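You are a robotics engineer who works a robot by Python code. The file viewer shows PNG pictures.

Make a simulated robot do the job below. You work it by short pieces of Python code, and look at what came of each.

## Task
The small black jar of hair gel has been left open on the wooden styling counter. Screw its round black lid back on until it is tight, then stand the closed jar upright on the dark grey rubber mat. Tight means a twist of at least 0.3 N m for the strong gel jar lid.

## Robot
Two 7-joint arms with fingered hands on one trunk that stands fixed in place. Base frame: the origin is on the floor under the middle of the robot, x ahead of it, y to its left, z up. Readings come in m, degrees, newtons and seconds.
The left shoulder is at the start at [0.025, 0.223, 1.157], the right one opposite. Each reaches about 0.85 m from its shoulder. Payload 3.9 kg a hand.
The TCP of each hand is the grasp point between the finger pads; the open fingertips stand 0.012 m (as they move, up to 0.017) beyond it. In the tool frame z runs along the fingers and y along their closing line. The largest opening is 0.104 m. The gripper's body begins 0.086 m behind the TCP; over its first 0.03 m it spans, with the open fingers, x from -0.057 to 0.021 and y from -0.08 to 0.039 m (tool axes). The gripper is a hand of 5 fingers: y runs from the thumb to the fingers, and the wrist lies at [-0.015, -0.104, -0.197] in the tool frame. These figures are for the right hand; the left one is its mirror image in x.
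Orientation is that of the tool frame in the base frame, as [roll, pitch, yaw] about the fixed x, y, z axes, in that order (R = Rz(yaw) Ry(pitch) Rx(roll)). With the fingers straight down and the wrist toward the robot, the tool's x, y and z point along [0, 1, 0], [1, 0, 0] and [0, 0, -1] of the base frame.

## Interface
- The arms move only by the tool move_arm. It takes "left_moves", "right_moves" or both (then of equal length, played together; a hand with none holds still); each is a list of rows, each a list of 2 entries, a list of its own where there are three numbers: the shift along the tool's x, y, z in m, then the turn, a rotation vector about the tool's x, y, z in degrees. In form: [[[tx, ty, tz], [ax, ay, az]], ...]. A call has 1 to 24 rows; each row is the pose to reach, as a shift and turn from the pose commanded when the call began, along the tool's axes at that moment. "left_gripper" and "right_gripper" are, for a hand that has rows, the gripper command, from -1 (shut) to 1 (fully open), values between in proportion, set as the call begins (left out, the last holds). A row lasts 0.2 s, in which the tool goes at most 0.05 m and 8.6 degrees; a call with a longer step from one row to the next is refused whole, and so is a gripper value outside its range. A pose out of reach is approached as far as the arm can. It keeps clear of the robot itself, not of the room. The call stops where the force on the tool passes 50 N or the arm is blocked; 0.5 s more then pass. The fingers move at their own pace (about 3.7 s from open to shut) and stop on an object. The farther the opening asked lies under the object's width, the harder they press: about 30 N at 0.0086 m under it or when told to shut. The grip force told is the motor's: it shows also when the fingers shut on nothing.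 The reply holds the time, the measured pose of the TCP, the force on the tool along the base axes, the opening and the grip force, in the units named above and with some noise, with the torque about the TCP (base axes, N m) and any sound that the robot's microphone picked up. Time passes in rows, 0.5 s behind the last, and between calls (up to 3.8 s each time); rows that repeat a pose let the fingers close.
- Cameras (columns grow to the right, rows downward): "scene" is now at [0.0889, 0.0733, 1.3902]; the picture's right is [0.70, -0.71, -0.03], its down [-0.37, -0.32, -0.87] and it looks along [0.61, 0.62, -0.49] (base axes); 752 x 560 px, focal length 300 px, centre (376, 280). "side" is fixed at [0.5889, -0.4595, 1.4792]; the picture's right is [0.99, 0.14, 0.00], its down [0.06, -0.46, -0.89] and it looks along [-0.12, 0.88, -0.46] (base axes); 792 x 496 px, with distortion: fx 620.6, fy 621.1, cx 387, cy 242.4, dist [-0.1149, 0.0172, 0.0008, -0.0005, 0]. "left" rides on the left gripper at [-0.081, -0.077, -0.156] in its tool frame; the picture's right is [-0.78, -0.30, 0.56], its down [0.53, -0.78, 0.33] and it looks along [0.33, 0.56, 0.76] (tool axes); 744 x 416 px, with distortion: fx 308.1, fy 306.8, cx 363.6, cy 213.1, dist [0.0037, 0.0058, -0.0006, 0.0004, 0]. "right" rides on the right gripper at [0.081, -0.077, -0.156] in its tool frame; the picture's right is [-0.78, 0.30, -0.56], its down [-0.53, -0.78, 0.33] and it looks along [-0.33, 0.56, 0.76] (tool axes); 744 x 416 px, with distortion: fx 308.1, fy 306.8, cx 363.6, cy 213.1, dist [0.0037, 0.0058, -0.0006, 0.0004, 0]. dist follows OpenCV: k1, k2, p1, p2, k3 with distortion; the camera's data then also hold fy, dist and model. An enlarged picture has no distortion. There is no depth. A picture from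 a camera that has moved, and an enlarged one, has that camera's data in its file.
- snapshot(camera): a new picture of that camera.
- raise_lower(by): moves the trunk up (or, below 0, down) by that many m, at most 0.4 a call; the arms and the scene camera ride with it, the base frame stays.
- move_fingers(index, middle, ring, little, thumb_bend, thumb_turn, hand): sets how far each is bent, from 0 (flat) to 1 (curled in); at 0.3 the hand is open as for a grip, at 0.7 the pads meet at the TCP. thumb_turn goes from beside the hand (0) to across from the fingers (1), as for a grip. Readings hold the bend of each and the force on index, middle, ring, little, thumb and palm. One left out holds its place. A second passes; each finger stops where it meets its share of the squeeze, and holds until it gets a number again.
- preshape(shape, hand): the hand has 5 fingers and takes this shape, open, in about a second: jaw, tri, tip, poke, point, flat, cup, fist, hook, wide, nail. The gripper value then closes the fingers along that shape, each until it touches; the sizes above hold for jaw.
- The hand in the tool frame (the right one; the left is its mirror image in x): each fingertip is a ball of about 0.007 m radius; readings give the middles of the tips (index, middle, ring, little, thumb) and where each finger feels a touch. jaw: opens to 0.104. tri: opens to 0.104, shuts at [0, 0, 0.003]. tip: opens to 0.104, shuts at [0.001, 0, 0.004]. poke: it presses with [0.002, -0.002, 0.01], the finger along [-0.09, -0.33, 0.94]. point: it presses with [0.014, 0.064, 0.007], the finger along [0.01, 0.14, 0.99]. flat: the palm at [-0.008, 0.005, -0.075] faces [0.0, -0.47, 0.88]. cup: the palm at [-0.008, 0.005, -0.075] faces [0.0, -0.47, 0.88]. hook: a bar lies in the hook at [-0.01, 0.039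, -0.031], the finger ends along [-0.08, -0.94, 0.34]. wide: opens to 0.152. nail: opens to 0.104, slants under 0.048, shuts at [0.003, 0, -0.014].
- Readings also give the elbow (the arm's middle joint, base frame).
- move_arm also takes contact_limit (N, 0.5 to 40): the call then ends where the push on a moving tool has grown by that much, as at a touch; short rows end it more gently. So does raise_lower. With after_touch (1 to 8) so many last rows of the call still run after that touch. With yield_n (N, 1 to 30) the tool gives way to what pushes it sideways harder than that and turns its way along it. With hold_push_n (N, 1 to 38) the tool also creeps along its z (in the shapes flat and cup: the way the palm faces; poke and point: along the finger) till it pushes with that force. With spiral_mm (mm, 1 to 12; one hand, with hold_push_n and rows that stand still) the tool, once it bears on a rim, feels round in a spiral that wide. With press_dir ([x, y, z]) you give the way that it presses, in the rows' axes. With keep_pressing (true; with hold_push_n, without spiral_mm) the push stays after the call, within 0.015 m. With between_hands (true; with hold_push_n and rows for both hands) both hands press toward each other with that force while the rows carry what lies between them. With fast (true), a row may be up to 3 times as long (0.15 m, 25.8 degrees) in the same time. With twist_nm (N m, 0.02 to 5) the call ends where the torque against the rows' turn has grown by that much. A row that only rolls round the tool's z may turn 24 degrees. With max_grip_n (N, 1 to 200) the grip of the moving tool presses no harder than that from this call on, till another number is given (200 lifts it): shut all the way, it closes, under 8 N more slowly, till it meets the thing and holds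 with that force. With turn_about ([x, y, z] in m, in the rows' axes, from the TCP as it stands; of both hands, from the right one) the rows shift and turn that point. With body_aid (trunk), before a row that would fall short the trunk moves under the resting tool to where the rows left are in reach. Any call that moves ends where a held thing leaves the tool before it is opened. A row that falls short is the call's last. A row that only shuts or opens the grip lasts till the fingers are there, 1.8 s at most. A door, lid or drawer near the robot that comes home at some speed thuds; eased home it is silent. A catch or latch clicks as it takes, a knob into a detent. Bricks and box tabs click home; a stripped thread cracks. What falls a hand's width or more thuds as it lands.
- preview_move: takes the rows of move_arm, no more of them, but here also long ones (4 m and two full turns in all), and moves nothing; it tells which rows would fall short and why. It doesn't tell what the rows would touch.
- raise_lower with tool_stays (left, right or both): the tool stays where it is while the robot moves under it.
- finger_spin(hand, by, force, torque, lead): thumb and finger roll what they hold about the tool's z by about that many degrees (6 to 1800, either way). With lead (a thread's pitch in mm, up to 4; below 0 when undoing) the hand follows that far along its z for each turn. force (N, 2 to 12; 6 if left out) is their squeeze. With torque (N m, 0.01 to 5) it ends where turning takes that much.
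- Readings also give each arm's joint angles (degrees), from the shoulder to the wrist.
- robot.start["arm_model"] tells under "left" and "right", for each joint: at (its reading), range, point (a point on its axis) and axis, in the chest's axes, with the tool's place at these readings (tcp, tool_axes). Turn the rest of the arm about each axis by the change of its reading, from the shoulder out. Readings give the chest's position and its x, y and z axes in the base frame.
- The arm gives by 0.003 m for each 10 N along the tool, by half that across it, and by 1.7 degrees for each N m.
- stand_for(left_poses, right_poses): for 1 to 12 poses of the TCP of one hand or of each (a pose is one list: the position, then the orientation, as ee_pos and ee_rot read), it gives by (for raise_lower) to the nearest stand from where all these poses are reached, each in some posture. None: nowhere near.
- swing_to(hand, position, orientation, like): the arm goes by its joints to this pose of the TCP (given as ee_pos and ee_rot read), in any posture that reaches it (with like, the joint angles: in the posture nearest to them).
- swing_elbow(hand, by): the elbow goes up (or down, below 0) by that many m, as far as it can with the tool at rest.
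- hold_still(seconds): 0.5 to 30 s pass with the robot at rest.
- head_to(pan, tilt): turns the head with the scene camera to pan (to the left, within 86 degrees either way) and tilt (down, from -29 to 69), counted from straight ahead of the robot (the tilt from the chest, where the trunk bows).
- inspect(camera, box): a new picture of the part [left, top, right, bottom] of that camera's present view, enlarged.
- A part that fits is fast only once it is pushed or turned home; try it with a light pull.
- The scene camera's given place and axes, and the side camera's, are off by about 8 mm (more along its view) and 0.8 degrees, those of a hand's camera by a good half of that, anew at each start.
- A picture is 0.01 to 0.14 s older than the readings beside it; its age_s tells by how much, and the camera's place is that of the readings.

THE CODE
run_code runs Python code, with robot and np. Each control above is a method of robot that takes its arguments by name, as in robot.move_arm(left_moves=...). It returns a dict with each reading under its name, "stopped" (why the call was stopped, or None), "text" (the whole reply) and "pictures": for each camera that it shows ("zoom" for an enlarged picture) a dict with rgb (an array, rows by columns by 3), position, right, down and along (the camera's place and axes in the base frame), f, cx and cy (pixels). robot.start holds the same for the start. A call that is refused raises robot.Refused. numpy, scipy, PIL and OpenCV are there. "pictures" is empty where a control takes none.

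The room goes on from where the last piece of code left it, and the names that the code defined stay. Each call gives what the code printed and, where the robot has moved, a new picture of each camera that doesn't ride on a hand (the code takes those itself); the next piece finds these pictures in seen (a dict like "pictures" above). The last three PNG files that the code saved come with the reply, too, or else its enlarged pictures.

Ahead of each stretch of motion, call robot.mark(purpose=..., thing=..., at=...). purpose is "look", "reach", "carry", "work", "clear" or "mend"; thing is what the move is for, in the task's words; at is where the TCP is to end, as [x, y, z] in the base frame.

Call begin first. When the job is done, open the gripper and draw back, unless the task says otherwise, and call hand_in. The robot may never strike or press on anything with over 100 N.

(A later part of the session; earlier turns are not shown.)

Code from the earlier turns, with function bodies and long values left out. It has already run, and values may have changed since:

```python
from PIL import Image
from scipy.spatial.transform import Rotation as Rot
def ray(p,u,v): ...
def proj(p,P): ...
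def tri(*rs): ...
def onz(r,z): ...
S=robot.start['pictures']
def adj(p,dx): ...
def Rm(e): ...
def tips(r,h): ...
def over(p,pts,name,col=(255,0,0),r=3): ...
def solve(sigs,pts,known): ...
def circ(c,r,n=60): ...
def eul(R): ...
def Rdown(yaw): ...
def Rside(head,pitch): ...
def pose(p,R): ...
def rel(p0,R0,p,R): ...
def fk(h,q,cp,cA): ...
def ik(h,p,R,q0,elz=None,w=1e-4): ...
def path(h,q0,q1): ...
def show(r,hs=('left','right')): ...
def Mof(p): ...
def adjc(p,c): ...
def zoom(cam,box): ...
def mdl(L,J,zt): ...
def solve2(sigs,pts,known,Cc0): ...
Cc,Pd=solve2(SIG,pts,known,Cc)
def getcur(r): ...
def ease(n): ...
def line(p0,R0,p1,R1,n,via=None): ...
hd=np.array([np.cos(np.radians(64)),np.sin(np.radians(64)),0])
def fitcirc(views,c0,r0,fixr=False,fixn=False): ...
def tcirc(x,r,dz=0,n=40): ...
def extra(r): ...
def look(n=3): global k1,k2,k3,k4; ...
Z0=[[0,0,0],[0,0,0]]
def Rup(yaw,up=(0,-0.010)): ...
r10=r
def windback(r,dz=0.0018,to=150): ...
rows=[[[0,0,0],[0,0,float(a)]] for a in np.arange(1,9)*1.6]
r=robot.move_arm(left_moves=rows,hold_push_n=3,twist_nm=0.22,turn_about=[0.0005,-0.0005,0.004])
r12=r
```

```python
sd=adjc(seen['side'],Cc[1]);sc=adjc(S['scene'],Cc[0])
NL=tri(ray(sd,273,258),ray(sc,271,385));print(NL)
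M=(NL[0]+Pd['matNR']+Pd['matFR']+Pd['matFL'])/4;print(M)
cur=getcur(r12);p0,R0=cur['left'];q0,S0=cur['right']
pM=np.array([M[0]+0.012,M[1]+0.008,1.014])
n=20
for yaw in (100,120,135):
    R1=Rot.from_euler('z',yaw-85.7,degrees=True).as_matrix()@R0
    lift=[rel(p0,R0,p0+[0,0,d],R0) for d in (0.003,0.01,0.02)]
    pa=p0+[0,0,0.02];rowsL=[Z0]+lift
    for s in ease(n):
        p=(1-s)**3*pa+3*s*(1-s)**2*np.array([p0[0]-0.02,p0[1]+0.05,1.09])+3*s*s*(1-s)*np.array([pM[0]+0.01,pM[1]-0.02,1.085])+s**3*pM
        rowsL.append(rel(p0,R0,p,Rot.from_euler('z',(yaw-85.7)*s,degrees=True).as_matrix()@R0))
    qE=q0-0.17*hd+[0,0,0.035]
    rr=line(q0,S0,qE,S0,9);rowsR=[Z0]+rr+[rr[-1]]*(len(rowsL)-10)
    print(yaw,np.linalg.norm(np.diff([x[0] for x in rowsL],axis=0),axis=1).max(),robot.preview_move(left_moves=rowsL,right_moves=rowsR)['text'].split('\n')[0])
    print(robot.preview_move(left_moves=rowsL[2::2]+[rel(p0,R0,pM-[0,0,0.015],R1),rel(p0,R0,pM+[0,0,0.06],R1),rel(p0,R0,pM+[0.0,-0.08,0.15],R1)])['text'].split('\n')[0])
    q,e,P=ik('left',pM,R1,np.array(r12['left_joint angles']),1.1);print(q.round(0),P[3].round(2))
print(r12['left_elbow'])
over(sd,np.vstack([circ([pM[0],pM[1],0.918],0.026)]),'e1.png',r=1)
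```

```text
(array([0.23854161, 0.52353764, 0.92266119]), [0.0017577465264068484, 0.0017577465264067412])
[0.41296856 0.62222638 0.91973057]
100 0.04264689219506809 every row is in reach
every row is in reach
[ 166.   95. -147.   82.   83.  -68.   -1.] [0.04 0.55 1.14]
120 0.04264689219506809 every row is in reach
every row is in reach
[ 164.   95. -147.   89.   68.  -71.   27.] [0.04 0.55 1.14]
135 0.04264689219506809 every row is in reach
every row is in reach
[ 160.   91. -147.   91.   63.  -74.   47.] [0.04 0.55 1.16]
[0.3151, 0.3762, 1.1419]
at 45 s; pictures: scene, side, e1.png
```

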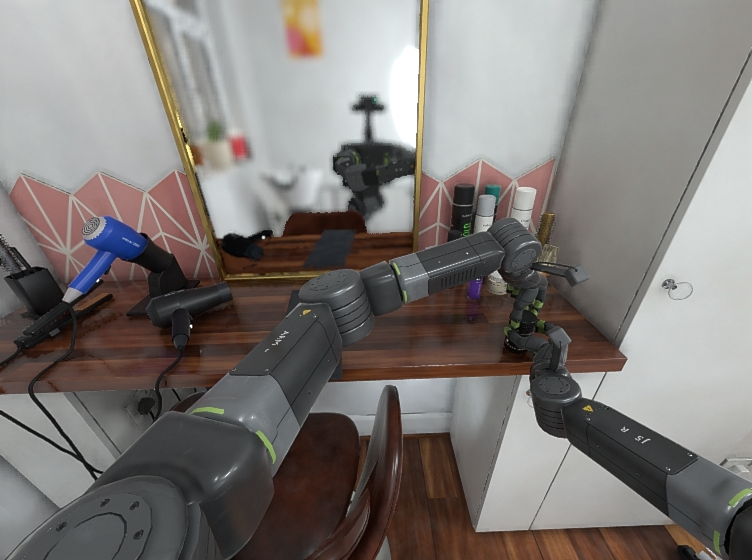

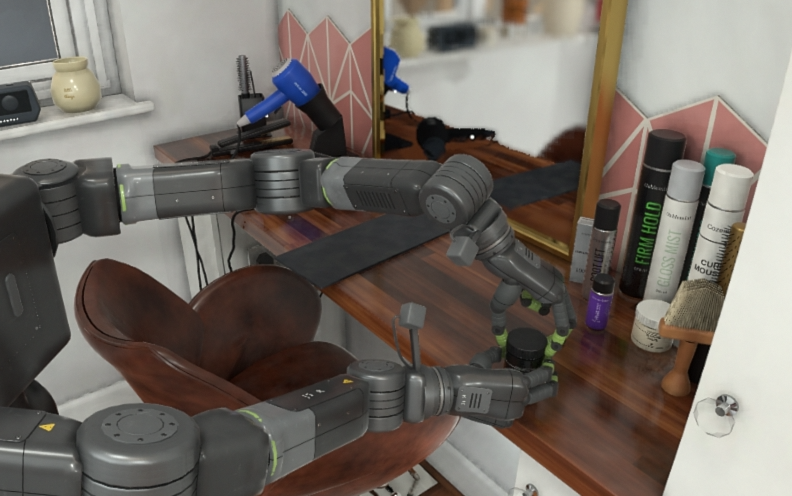

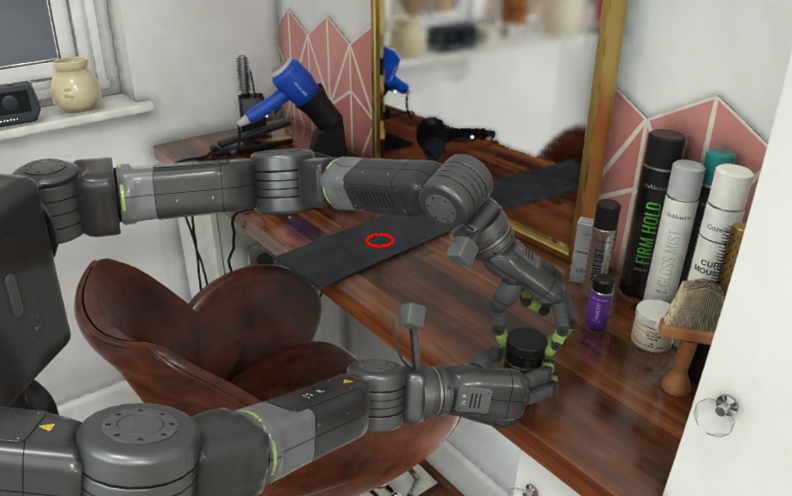

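```python
qE=q0-0.16*hd+[0,0,0.025]
robot.mark(purpose='clear',thing='small black jar of hair gel',at=qE.tolist())
r=robot.move_arm(right_moves=[Z0]+line(q0,S0,qE,S0,7,via=[q0-0.08*hd]),right_gripper=0.5);show(r);extra(r)
assert r['stopped'] is None
cur=getcur(r);p0,R0=cur['left'];zstand=p0[2]
pM=np.array([0.432,0.643,1.014])
R1=Rot.from_euler('z',120-r['left_ee_rot'][2],degrees=True).as_matrix()@R0
pa=p0+[0,0,0.004]
rowsL=[rel(p0,R0,pa,R0)]
for s in ease(19):
    p=(1-s)**3*pa+3*s*(1-s)**2*np.array([p0[0]-0.005,p0[1]+0.01,1.07])+3*s*s*(1-s)*np.array([pM[0]+0.005,pM[1]-0.01,1.075])+s**3*pM
    rowsL.append(rel(p0,R0,p,R0@Rot.from_rotvec(Rot.from_matrix(R0.T@R1).as_rotvec()*s).as_matrix()))
t=robot.preview_move(left_moves=rowsL)['text'];print(t.split('\n')[0]);assert t.startswith('every')
robot.mark(purpose='carry',thing='closed jar of hair gel',at=[float(pM[0]),float(pM[1]),1.002])
r=robot.move_arm(left_moves=rowsL);show(r);extra(r);r13=r
k3=zoom('side',[320,160,450,260]);k2=zoom('scene',[265,265,365,345]);k4=zoom('left',[300,180,560,416])
for p,nm in ((k3,'e1.png'),(k2,'e2.png'),(k4,'e3.png')): Image.fromarray(p['rgb']).save(nm)
```

```text
t 48.2 stopped None chest [-0.0115, 0.0018, 1.157]
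left ee_pos=[0.684, 0.2099, 0.9974] ee_rot=[179.8, -0.4, 85.1] contact_force=[0.5, 0.1, 2.1] moment=[0.0, 0.05, -0.02] finger_gap=0.0421 grip_force=19.2 finger forces=[11.7, 8.6, 0.0, 0.1, 19.8, 0.1] bend=[0.53, 0.54, 1.0, 1.0, 0.55, 0.99] joint angles=[88.5, 31.1, -73.1, 65.4, 62.3, -68.7, 29.1]
right ee_pos=[0.6149, 0.0671, 0.9913] ee_rot=[178.5, -77.6, 64.1] contact_force=[-0.2, -0.3, 0.6] moment=[0.03, -0.05, 0.03] finger_gap=0.0762 grip_force=0.1 finger forces=[0.0, 0.0, 0.1, 0.0, 0.1, 0.1] bend=[0.4, 0.4, 0.95, 0.96, 0.41, 0.99] joint angles=[95.4, 19.2, -118.2, 94.6, -10.8, -50.3, -159.8]
['left_fingertips: [[-0.008, 0.0287, 0.0037], [0.0091, 0.0281, 0.0036], [0.0249, -0.0047, -0.0665], [0.0371, -0.0051, -0.0709], [-0.002, -0.0312, 0.0034]]', 'left_touch: [[-0.0078, 0.025, 0.0045], [0.0086, 0.024, 0.0043], -, -, [-0.0032, -0.0258, 0.0027]]', "right joints allow a turn about the tool's z of: [60.0, -120.0]"]
every row is in reach
t 52.6 stopped None chest [-0.0127, 0.0046, 1.1579]
left ee_pos=[0.4288, 0.6433, 1.015] ee_rot=[179.8, -0.2, 120.1] contact_force=[-0.6, -0.3, -1.7] moment=[0.01, 0.01, -0.02] finger_gap=0.0413 grip_force=20.3 finger forces=[10.0, 9.0, 0.0, 0.1, 18.7, 0.0] bend=[0.53, 0.54, 1.0, 1.0, 0.55, 1.0] joint angles=[79.6, 91.8, -66.6, 86.1, 73.5, -66.2, 26.4]
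right ee_pos=[0.6146, 0.0674, 0.9908] ee_rot=[178.9, -77.6, 63.6] contact_force=[0.0, 0.9, -1.1] moment=[0.02, 0.01, -0.01] finger_gap=0.0762 grip_force=0.1 finger forces=[0.1, 0.0, 0.0, 0.0, 0.0, 0.1] bend=[0.4, 0.4, 0.95, 0.96, 0.41, 0.99] joint angles=[95.1, 19.4, -118.1, 94.4, -11.1, -50.0, -159.6]
['left_fingertips: [[-0.0092, 0.0289, 0.0042], [0.0091, 0.0281, 0.0036], [0.0249, -0.0047, -0.0665], [0.0371, -0.0051, -0.0709], [0.0004, -0.0309, 0.0031]]', 'left_touch: [[-0.008, 0.0249, 0.0041], [0.0081, 0.0243, 0.0035], -, -, [-0.0009, -0.0272, 0.0027]]', "left joints allow a turn about the tool's z of: [80.0, -130.0]"]
at 53 s; pictures: scene, side, e1.png, e2.png, e3.png
```

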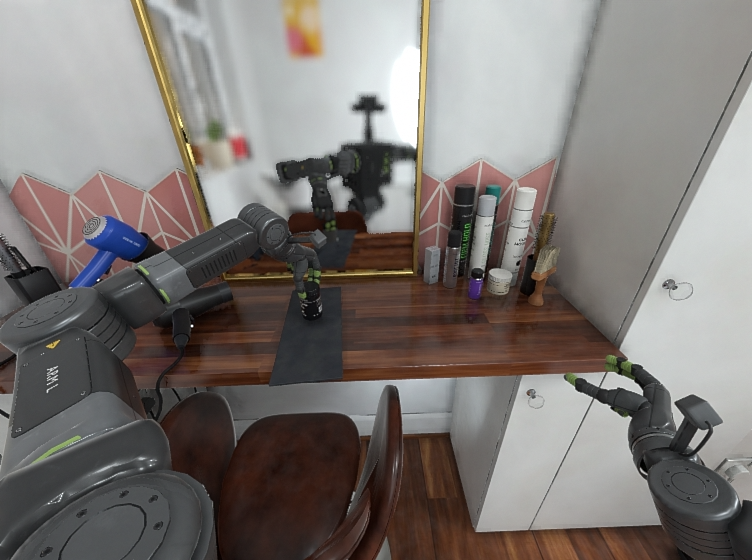

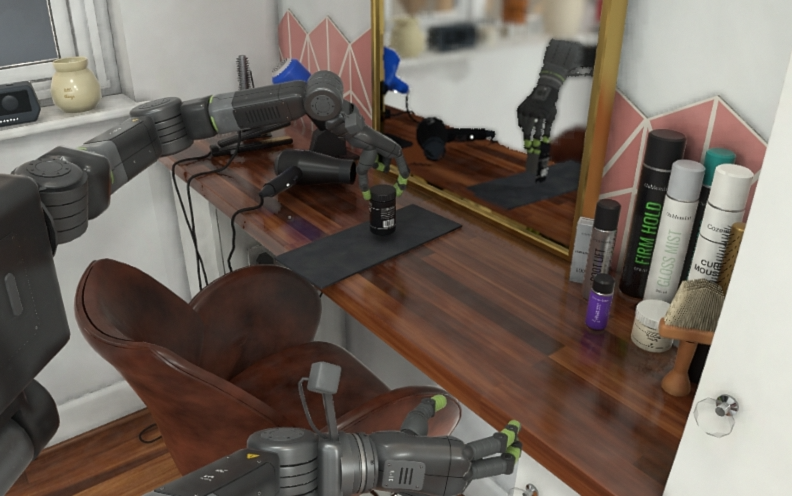

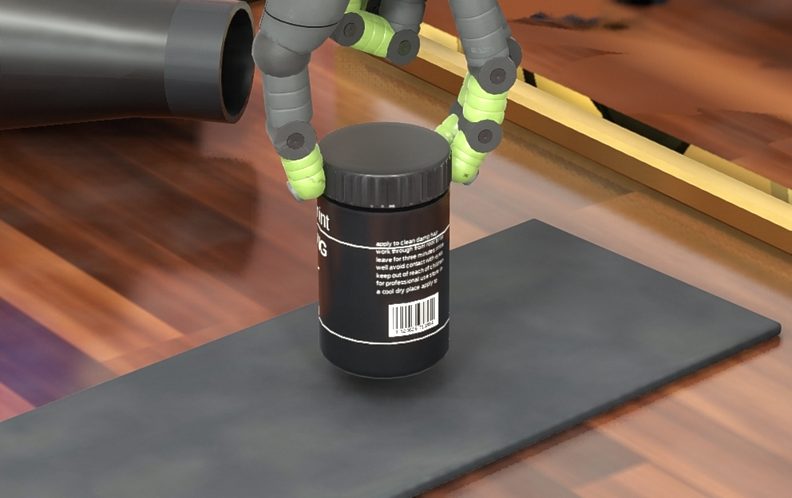

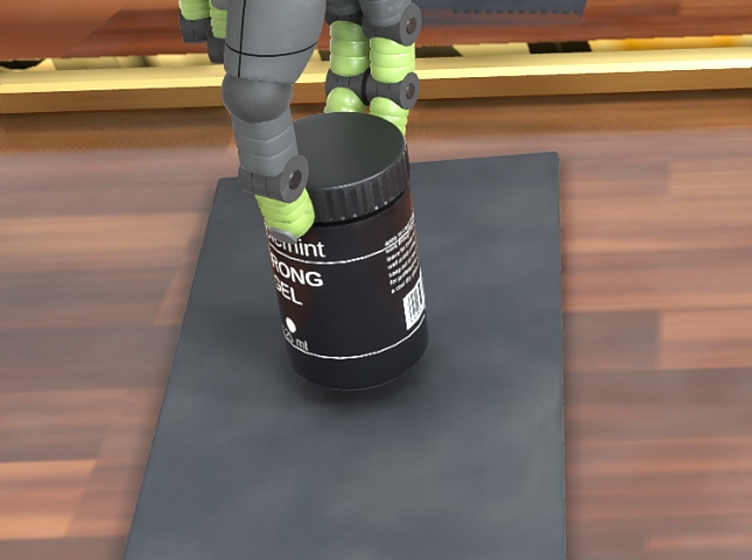

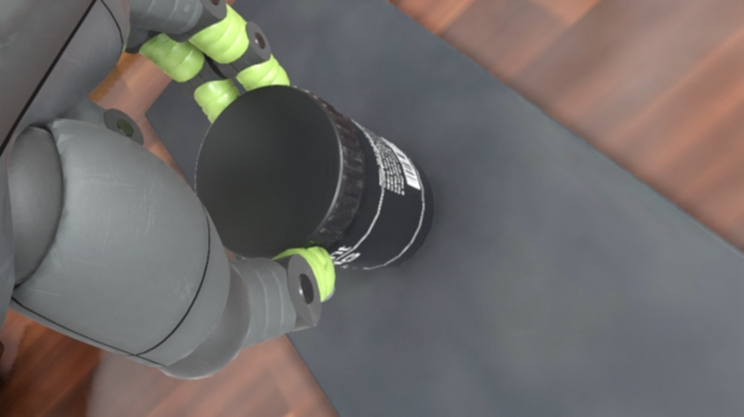

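```python
robot.mark(purpose='carry',thing='closed jar of hair gel',at=[0.429,0.643,1.002])
ds=[0.003,0.006,0.008,0.0095,0.011,0.0125,0.014,0.0152,0.0164,0.0176,0.0188,0.02,0.0212]
r=robot.move_arm(left_moves=[[[0,0,d],[0,0,0]] for d in ds],contact_limit=4);show(r,['left']);extra(r);r14=r
k3=zoom('side',[320,160,450,260]);Image.fromarray(k3['rgb']).save('e1.png')
cur=getcur(r);p0,R0=cur['left']
pE=p0+[0.0,-0.085,0.14]
rowsE=[Z0]+line(p0,R0,pE,R0,8,via=[p0+[0,0,0.09]])
print(robot.preview_move(left_moves=rowsE)['text'])
```

```text
t 54.8 stopped stopped in row 8 (left hand): the force on the tool changed by as much as was asked; the commanded pose now lies on the row's line, as far along as the tool got chest [-0.0127, 0.0045, 1.1578]
left ee_pos=[0.4293, 0.6442, 1.0038] ee_rot=[179.8, -0.2, 120.1] contact_force=[-0.2, 0.5, 0.3] moment=[-0.01, -0.07, -0.02] finger_gap=0.0413 grip_force=20.4 finger forces=[10.1, 9.3, 0.0, 0.0, 18.8, 0.0] bend=[0.53, 0.54, 1.0, 1.0, 0.55, 1.0] joint angles=[78.3, 92.0, -67.5, 86.1, 73.5, -64.2, 26.9]
['left_fingertips: [[-0.0092, 0.0289, 0.0042], [0.0091, 0.0281, 0.0036], [0.0249, -0.0047, -0.0665], [0.0371, -0.0051, -0.0709], [0.0004, -0.0309, 0.0031]]', 'left_touch: [[-0.008, 0.0255, 0.0041], [0.0078, 0.0239, 0.0033], -, -, [-0.0001, -0.0269, 0.0029]]', "left joints allow a turn about the tool's z of: [90.0, -130.0]", "stopped in row 8 (left hand): the force on the tool changed by as much as was asked; the commanded pose now lies on the row's line, as far along as the tool got"]
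every row is in reach
left fingertips at the last pose, as now bent (base frame): [[0.459, 0.565, 1.139], [0.449, 0.58, 1.139], [0.412, 0.577, 1.209], [0.406, 0.587, 1.214], [0.402, 0.543, 1.14]]
at 55 s; pictures: scene, side, e1.png
```

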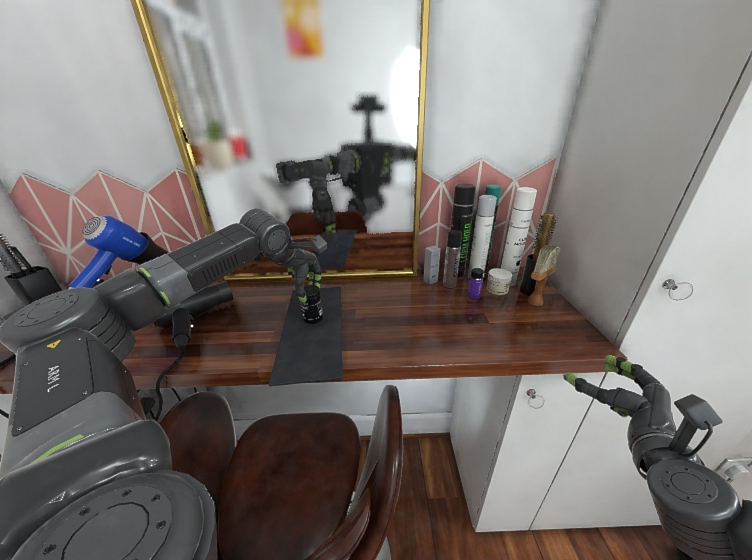

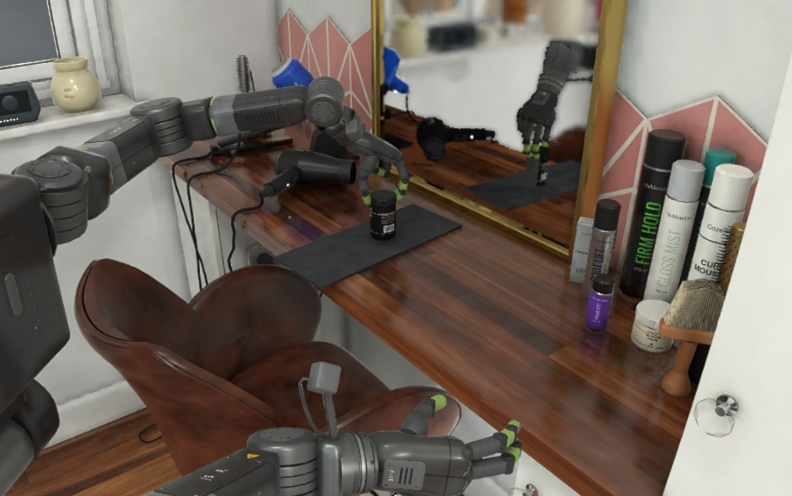

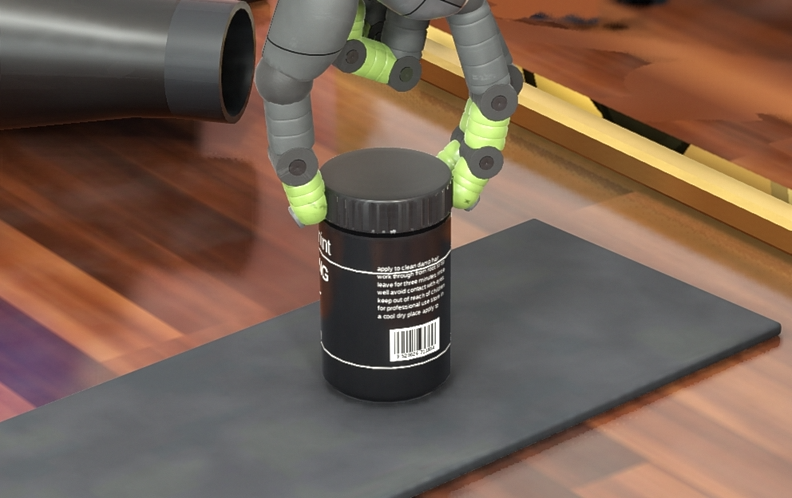

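```python
robot.mark(purpose='clear',thing='closed jar of hair gel',at=pE.tolist())
r=robot.move_arm(left_moves=rowsE,left_gripper=0.6);show(r);extra(r)
k3=zoom('side',[340,175,430,250]);k2=zoom('scene',[265,265,365,345]);k1=zoom('side',[540,110,792,410])
for p,nm in ((k3,'e1.png'),(k2,'e2.png'),(k1,'e3.png')): Image.fromarray(p['rgb']).save(nm)
```

```text
t 58.2 stopped None chest [-0.0126, 0.0041, 1.1579]
left ee_pos=[0.4286, 0.5596, 1.1434] ee_rot=[179.8, -0.2, 120.1] contact_force=[-1.3, 0.3, -0.4] moment=[-0.01, -0.04, -0.01] finger_gap=0.084 grip_force=0.1 finger forces=[0.0, 0.0, 0.0, 0.1, 0.0, 0.0] bend=[0.38, 0.38, 0.95, 0.96, 0.37, 0.98] joint angles=[90.6, 82.5, -52.2, 93.6, 67.9, -95.4, 32.9]
right ee_pos=[0.6145, 0.0665, 0.9888] ee_rot=[178.5, -77.6, 64.1] contact_force=[-1.0, 0.1, 0.6] moment=[-0.02, -0.01, 0.0] finger_gap=0.0762 grip_force=0.0 finger forces=[0.0, 0.0, 0.0, 0.0, 0.0, 0.0] bend=[0.4, 0.4, 0.95, 0.96, 0.41, 0.99] joint angles=[95.2, 19.3, -118.2, 94.4, -11.1, -50.0, -159.6]
['left_fingertips: [[-0.0088, 0.0495, 0.0042], [0.0087, 0.0489, 0.0037], [0.0249, -0.007, -0.054], [0.0358, -0.0077, -0.0623], [0.0005, -0.0499, 0.0031]]', "left joints allow a turn about the tool's z of: [90.0, -40.0]"]
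at 58 s; pictures: scene, side, e1.png, e2.png, e3.png
```

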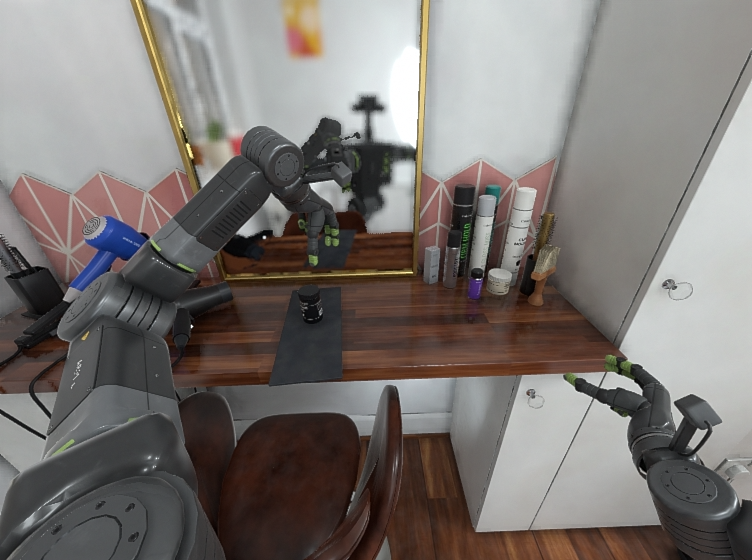

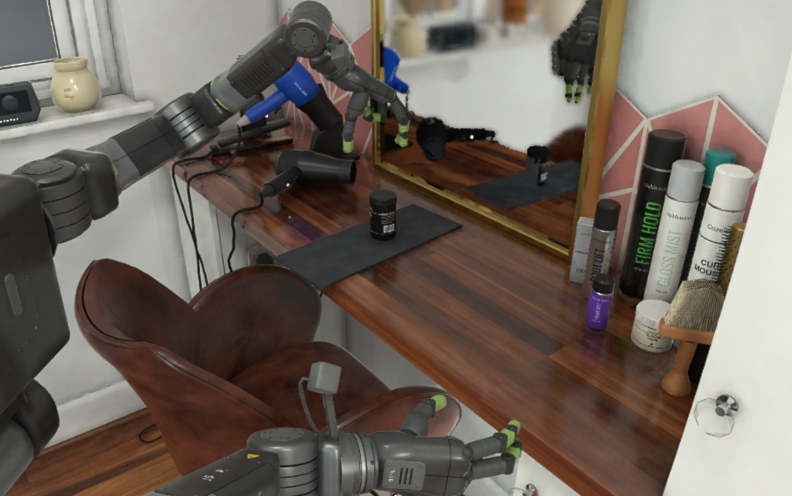

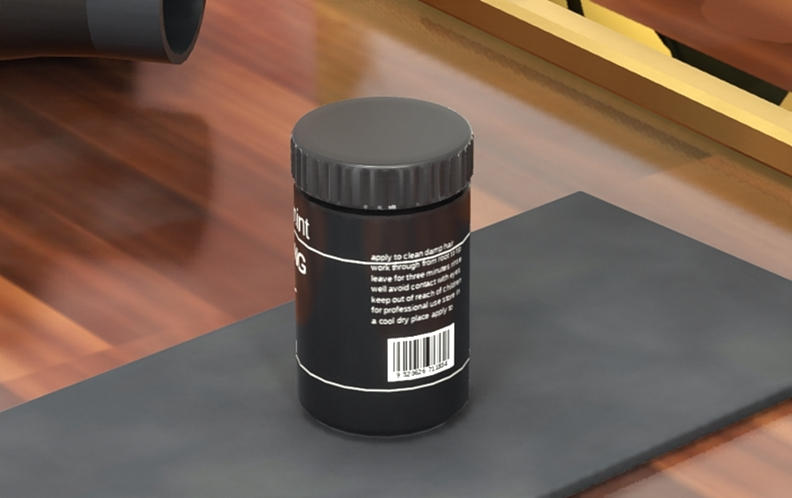

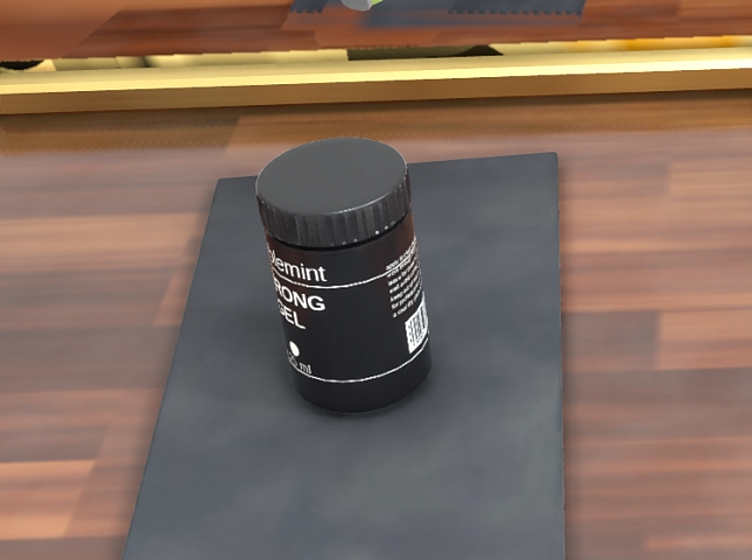

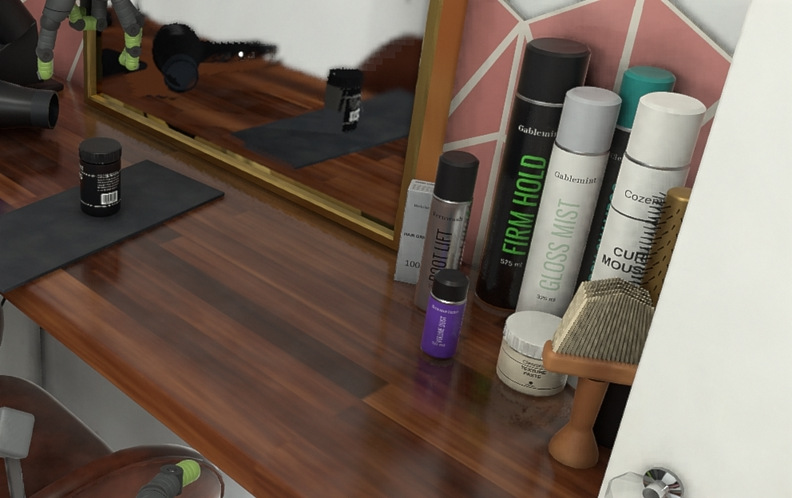

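Request:
hand_in()

```text
Handed in.
```

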